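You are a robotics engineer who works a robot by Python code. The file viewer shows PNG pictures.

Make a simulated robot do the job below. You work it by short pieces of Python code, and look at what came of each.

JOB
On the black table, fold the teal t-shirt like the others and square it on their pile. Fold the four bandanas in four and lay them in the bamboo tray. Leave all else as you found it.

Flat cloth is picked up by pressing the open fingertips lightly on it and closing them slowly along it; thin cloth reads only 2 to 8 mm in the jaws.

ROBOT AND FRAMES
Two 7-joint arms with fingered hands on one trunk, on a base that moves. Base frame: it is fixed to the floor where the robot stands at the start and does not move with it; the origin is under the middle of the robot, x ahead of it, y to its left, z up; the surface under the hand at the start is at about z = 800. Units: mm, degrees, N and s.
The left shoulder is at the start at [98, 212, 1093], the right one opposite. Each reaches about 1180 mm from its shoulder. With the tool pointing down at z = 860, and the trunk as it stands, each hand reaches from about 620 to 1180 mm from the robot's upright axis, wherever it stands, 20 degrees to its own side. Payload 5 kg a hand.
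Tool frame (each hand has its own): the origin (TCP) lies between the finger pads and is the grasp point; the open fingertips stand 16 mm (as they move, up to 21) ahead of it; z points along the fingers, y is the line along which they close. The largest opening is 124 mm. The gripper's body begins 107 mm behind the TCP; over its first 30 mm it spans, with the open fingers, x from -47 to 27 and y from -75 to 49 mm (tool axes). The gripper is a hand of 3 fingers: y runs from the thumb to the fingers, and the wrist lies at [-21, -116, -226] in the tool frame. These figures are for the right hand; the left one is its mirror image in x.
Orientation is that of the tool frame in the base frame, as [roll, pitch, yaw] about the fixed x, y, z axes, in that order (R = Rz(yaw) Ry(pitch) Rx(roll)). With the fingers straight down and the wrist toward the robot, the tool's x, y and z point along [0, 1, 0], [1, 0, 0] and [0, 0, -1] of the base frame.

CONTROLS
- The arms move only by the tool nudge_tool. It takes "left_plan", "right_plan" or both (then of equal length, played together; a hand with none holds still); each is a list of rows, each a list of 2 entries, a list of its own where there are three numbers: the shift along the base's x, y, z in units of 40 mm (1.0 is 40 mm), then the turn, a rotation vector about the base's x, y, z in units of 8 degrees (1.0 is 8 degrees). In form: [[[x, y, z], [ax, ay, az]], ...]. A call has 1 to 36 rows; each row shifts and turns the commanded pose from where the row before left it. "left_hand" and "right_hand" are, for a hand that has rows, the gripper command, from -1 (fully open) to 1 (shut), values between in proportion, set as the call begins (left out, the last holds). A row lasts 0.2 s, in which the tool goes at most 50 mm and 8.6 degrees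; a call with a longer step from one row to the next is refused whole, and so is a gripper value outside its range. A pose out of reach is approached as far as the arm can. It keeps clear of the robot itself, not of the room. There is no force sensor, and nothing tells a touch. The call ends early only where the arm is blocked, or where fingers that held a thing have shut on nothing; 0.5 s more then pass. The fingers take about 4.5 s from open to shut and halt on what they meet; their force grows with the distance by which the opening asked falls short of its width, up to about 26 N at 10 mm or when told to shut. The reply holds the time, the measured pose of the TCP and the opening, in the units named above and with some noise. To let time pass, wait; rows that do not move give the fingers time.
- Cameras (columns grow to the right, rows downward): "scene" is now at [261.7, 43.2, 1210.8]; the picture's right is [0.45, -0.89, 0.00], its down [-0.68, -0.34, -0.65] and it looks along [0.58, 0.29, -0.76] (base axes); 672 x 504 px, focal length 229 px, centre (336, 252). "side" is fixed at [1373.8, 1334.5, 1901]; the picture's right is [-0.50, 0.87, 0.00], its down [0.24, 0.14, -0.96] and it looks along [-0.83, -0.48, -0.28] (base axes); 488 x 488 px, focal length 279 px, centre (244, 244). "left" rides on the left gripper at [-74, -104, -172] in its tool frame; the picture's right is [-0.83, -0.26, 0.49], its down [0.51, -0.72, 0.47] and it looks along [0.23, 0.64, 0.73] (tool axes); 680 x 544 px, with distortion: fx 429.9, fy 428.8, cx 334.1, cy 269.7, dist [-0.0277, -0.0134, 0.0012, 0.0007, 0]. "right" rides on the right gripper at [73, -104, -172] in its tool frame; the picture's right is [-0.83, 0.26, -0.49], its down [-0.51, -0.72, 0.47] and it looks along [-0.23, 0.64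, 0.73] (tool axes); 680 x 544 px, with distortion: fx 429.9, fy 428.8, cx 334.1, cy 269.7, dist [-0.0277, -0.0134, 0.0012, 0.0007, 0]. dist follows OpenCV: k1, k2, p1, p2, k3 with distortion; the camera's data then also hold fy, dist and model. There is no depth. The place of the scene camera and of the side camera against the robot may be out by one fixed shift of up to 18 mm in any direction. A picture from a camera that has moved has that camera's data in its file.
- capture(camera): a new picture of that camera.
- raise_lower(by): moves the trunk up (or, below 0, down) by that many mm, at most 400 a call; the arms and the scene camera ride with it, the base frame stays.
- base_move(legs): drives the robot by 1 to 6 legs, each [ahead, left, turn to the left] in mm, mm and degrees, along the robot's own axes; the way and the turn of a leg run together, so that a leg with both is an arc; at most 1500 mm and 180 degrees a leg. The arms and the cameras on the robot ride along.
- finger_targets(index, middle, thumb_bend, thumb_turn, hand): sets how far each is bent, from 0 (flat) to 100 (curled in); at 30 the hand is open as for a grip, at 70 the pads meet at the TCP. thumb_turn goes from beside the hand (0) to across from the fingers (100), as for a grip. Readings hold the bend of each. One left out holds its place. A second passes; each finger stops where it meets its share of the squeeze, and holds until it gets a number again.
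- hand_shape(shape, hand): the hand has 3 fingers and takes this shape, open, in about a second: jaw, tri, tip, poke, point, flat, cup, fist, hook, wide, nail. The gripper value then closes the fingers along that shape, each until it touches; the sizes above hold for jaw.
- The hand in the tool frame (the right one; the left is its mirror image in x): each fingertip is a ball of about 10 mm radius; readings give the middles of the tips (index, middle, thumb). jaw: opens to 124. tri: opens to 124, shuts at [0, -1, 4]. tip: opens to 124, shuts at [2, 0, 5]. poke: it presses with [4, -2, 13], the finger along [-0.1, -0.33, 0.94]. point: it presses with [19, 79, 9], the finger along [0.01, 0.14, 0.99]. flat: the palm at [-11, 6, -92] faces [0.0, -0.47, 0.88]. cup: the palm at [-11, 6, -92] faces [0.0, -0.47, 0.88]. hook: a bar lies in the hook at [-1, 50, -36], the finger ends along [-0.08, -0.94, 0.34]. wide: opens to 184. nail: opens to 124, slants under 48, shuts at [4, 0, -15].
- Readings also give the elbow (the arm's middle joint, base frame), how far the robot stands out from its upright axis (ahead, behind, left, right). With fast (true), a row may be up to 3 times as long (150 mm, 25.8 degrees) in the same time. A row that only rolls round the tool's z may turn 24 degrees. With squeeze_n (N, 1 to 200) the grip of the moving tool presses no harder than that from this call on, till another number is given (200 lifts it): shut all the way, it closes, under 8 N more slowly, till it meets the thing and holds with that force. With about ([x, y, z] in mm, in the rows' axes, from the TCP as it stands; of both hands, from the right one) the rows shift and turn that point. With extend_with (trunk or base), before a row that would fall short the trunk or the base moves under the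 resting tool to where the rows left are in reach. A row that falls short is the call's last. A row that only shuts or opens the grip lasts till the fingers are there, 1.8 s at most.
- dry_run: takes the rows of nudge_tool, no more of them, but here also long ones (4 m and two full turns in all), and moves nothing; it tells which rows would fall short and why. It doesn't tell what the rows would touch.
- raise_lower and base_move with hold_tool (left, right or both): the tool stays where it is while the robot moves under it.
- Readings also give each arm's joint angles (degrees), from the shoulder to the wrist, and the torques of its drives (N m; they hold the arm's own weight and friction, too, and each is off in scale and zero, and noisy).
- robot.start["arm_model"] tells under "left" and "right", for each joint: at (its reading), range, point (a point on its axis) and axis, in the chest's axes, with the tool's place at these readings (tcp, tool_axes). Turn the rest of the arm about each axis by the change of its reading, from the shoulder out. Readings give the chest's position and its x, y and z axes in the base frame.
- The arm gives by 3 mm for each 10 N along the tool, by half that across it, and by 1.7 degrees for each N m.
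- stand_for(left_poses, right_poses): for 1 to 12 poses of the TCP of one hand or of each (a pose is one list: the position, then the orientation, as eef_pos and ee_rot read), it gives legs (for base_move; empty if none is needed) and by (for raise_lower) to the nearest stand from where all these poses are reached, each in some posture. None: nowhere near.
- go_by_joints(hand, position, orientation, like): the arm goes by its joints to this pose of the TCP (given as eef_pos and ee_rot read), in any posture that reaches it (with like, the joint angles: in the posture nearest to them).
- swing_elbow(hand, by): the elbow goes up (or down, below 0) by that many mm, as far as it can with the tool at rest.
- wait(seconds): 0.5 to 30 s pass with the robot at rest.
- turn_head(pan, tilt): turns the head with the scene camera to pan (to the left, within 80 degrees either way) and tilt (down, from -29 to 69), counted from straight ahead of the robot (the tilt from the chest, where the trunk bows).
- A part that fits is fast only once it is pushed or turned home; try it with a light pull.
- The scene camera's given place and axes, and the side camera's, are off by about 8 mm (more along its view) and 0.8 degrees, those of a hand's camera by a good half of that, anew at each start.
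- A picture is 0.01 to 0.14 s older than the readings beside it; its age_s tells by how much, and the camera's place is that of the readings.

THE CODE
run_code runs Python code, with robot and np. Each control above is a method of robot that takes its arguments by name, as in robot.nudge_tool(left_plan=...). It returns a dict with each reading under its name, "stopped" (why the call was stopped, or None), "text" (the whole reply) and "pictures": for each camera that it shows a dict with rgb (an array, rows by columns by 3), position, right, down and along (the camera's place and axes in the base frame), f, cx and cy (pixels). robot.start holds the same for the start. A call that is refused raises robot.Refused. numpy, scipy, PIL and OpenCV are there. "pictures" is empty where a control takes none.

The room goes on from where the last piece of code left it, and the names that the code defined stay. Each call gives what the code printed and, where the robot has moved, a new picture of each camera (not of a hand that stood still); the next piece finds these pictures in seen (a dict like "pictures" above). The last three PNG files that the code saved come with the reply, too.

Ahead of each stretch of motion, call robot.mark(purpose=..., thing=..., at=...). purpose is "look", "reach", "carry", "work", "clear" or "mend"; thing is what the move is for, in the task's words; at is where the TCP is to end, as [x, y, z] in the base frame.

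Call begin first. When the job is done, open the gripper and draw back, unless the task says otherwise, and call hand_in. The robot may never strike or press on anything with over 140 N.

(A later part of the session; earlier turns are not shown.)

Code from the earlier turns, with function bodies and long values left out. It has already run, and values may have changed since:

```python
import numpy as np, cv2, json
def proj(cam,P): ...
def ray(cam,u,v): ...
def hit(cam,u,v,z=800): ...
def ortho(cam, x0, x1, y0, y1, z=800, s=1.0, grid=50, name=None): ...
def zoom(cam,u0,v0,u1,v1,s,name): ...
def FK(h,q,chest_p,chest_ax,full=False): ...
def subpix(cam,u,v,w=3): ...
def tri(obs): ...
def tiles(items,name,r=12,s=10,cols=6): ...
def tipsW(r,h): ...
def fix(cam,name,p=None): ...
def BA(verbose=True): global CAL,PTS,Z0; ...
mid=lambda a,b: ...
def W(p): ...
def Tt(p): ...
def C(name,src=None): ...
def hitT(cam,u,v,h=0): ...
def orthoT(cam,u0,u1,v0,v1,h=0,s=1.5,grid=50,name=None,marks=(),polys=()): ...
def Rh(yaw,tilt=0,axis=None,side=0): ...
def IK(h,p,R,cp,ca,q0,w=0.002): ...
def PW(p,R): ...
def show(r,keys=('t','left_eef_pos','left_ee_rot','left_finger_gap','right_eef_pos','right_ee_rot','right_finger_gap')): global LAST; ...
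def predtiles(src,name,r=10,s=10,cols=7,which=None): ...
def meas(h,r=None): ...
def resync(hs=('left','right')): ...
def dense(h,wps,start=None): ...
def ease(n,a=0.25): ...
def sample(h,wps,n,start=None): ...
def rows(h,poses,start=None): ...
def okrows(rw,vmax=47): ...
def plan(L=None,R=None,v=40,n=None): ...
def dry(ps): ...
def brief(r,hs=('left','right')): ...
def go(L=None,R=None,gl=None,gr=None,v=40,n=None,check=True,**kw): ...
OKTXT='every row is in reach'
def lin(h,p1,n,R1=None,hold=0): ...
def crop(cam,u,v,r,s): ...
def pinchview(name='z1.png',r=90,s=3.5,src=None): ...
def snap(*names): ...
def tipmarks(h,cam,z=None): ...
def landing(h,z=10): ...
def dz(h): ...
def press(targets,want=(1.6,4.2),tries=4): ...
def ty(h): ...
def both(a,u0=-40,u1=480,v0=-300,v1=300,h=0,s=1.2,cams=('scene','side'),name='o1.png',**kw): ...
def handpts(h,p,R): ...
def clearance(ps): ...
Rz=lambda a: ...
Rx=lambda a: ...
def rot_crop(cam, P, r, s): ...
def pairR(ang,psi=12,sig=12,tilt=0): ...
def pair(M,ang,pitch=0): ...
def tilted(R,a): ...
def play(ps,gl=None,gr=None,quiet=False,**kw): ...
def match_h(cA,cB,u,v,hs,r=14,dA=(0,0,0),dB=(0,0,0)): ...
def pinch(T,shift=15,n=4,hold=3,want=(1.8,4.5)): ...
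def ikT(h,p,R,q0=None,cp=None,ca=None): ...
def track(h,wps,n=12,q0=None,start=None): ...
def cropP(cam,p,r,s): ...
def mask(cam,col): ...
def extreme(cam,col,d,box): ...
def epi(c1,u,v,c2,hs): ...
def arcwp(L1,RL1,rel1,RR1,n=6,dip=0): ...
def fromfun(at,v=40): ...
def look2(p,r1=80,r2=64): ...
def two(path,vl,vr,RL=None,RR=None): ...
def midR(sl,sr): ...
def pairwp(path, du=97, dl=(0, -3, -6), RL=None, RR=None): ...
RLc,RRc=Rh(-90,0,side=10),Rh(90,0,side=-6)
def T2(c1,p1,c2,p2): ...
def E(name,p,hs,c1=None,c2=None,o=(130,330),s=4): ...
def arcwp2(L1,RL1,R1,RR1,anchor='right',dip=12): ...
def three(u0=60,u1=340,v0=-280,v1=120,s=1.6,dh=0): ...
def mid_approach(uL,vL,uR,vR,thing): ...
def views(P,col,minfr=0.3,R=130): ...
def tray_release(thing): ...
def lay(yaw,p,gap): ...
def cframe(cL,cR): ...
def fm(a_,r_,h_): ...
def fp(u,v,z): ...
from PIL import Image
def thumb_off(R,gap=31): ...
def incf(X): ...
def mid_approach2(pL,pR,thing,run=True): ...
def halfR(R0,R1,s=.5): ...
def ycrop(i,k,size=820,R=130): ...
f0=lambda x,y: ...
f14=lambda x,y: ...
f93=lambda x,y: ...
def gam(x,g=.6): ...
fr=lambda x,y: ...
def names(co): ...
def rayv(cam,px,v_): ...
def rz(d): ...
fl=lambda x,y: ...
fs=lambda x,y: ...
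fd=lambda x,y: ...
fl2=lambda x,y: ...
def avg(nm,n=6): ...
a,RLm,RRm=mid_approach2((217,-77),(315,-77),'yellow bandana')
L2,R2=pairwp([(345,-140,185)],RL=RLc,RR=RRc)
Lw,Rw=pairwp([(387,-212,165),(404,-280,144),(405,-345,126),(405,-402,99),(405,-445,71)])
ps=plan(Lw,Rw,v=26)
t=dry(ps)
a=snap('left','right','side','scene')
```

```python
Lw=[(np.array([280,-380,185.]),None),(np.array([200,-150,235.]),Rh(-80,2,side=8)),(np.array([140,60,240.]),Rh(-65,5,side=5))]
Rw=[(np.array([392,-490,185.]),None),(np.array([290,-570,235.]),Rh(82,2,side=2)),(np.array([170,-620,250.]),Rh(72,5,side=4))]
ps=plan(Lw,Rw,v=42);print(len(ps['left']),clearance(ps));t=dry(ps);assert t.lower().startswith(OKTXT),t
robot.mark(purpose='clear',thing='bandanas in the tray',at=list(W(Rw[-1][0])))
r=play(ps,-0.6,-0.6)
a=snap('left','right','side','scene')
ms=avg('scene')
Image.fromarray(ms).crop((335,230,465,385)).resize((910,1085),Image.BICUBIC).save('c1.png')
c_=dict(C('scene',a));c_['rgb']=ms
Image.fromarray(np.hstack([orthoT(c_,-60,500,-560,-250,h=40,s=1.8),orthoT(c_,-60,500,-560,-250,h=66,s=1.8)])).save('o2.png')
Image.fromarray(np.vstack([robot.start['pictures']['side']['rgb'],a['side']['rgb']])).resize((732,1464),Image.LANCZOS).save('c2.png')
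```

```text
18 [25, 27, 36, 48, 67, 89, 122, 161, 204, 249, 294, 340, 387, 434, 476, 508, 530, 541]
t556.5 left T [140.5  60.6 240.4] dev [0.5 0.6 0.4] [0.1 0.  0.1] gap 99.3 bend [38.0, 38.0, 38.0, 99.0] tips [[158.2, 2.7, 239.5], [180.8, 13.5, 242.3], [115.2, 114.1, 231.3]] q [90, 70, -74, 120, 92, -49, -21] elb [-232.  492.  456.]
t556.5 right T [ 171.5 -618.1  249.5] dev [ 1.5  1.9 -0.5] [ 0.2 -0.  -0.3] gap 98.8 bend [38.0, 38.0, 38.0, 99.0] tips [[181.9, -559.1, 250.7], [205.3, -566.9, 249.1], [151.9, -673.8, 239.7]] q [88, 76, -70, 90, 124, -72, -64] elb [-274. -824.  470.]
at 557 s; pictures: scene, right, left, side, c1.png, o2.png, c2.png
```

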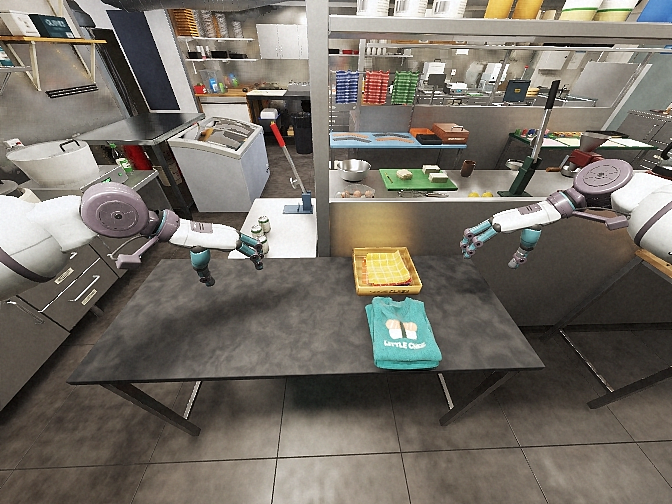

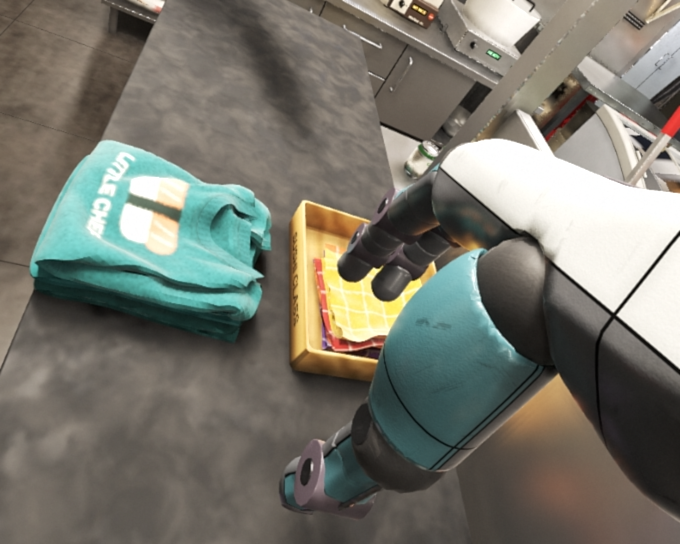

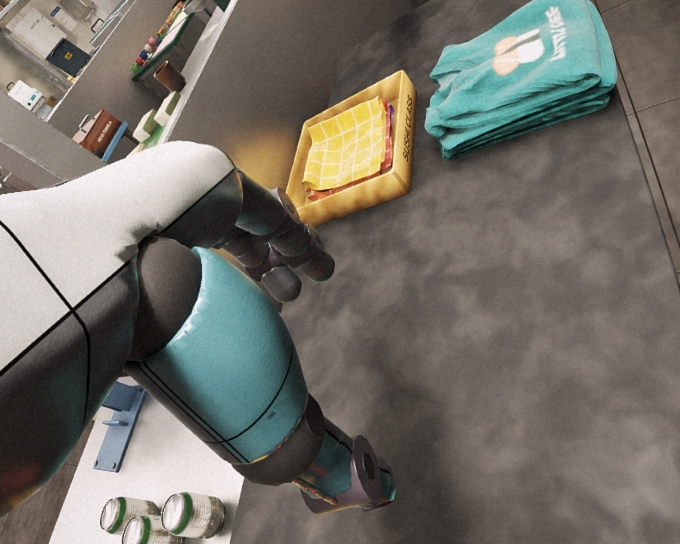

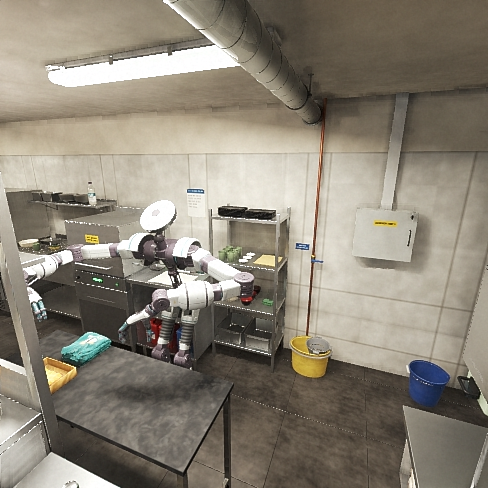

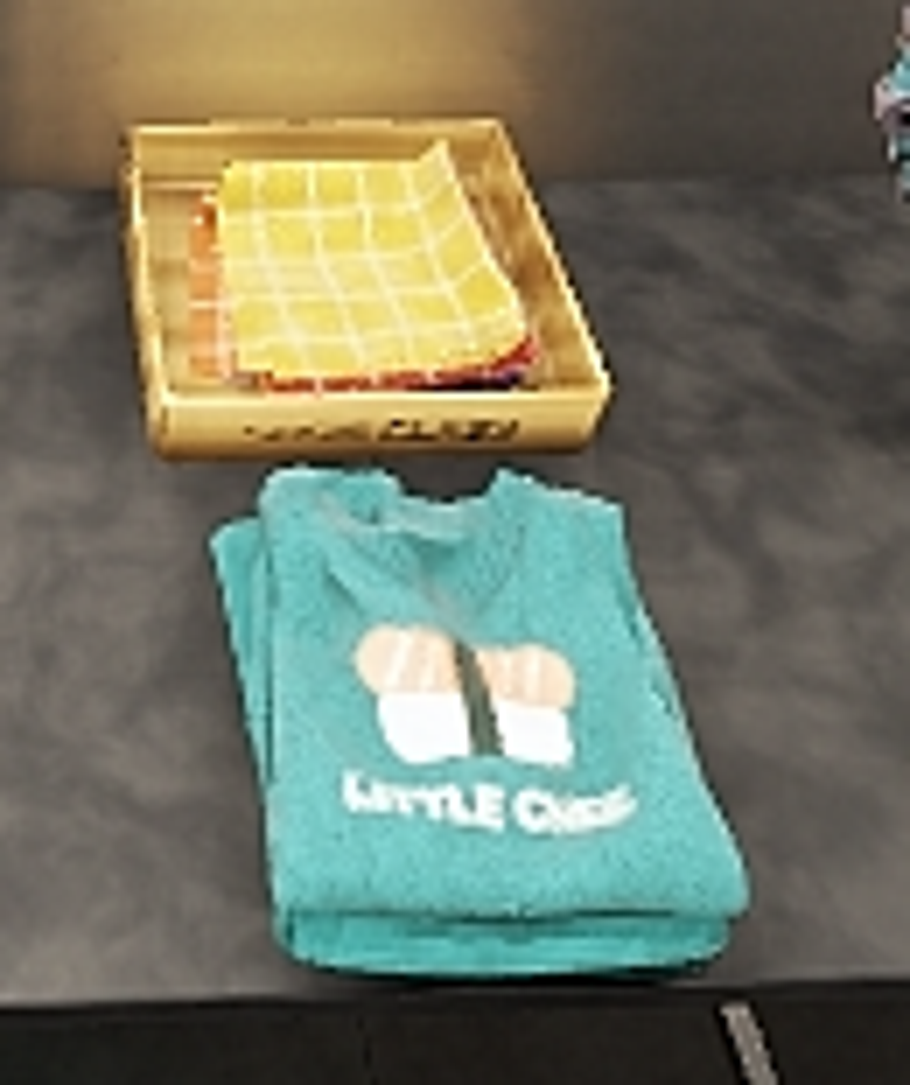

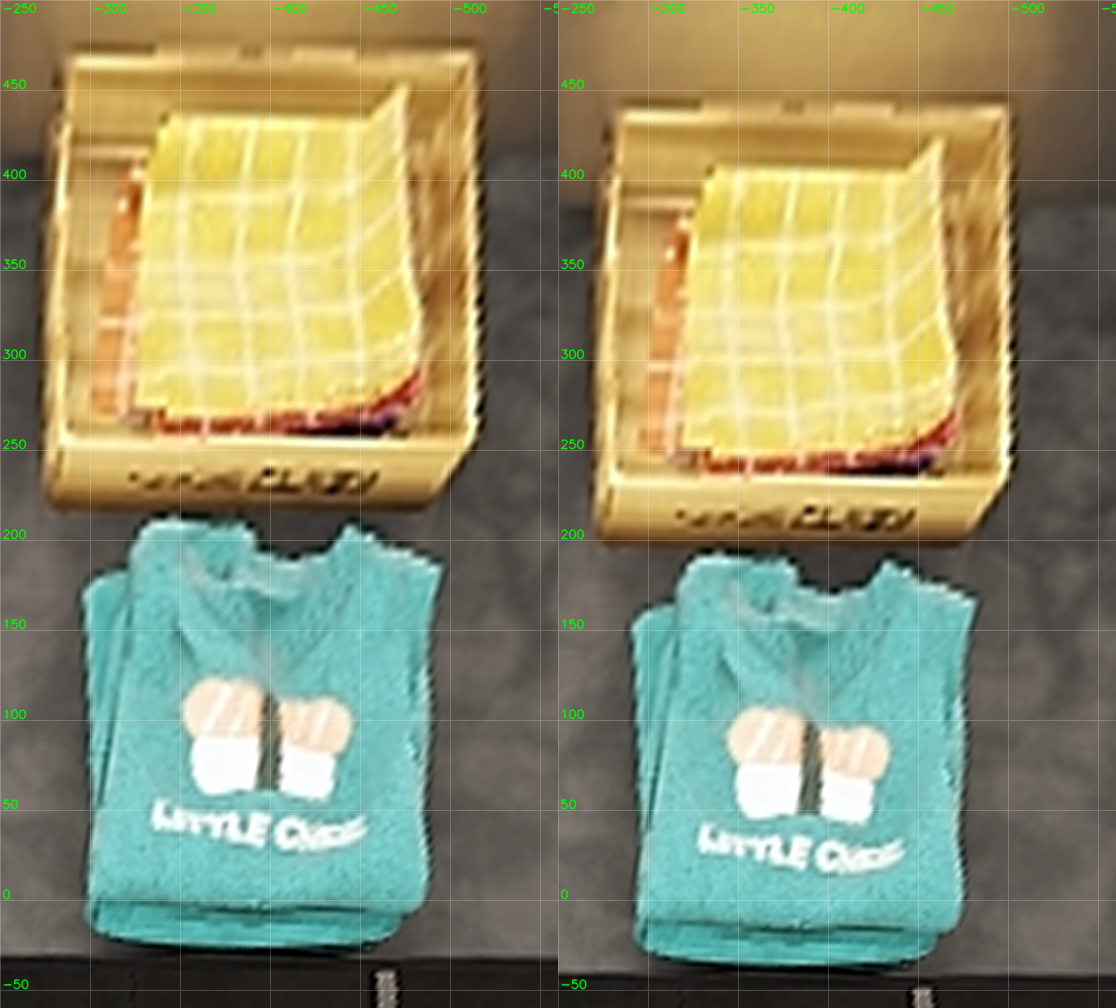

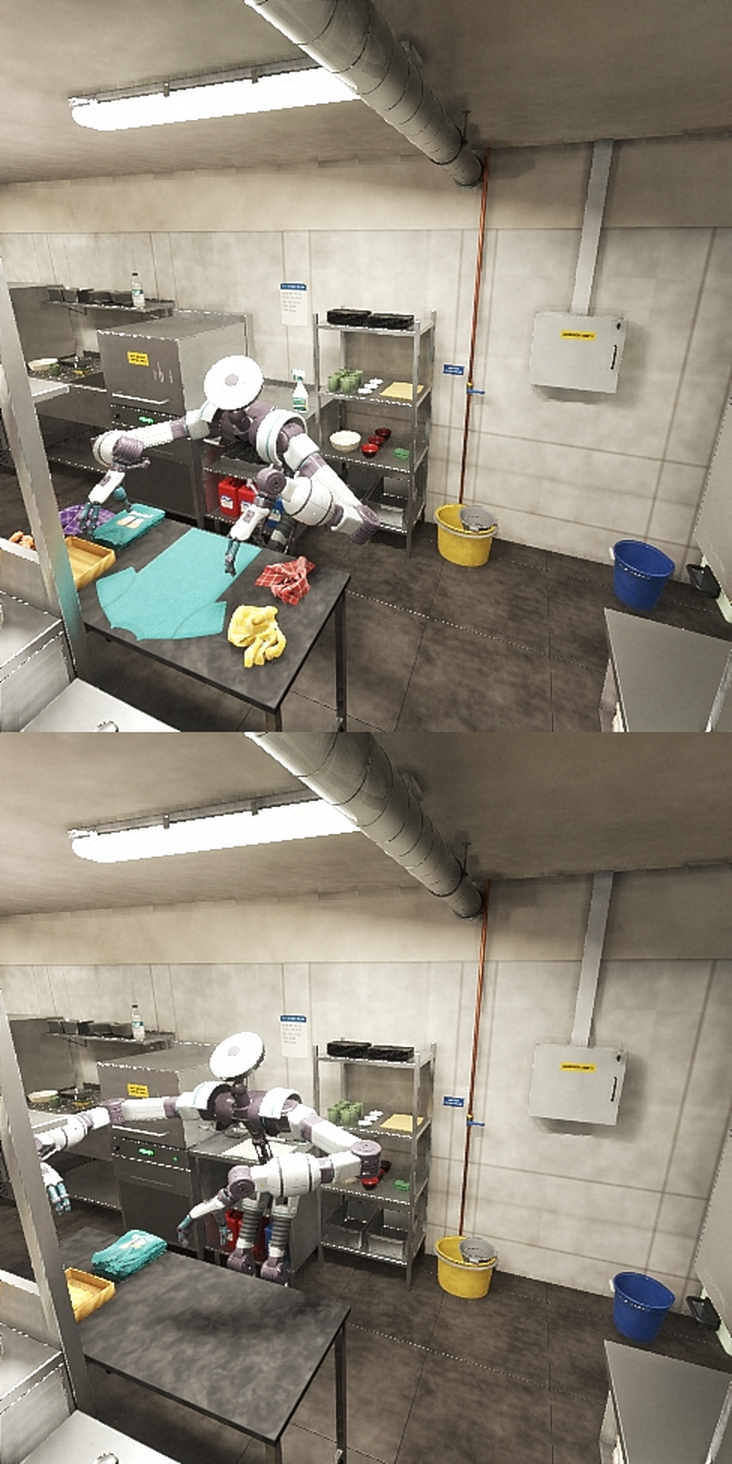

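Request:
hand_in()

```text
Handed in.
```

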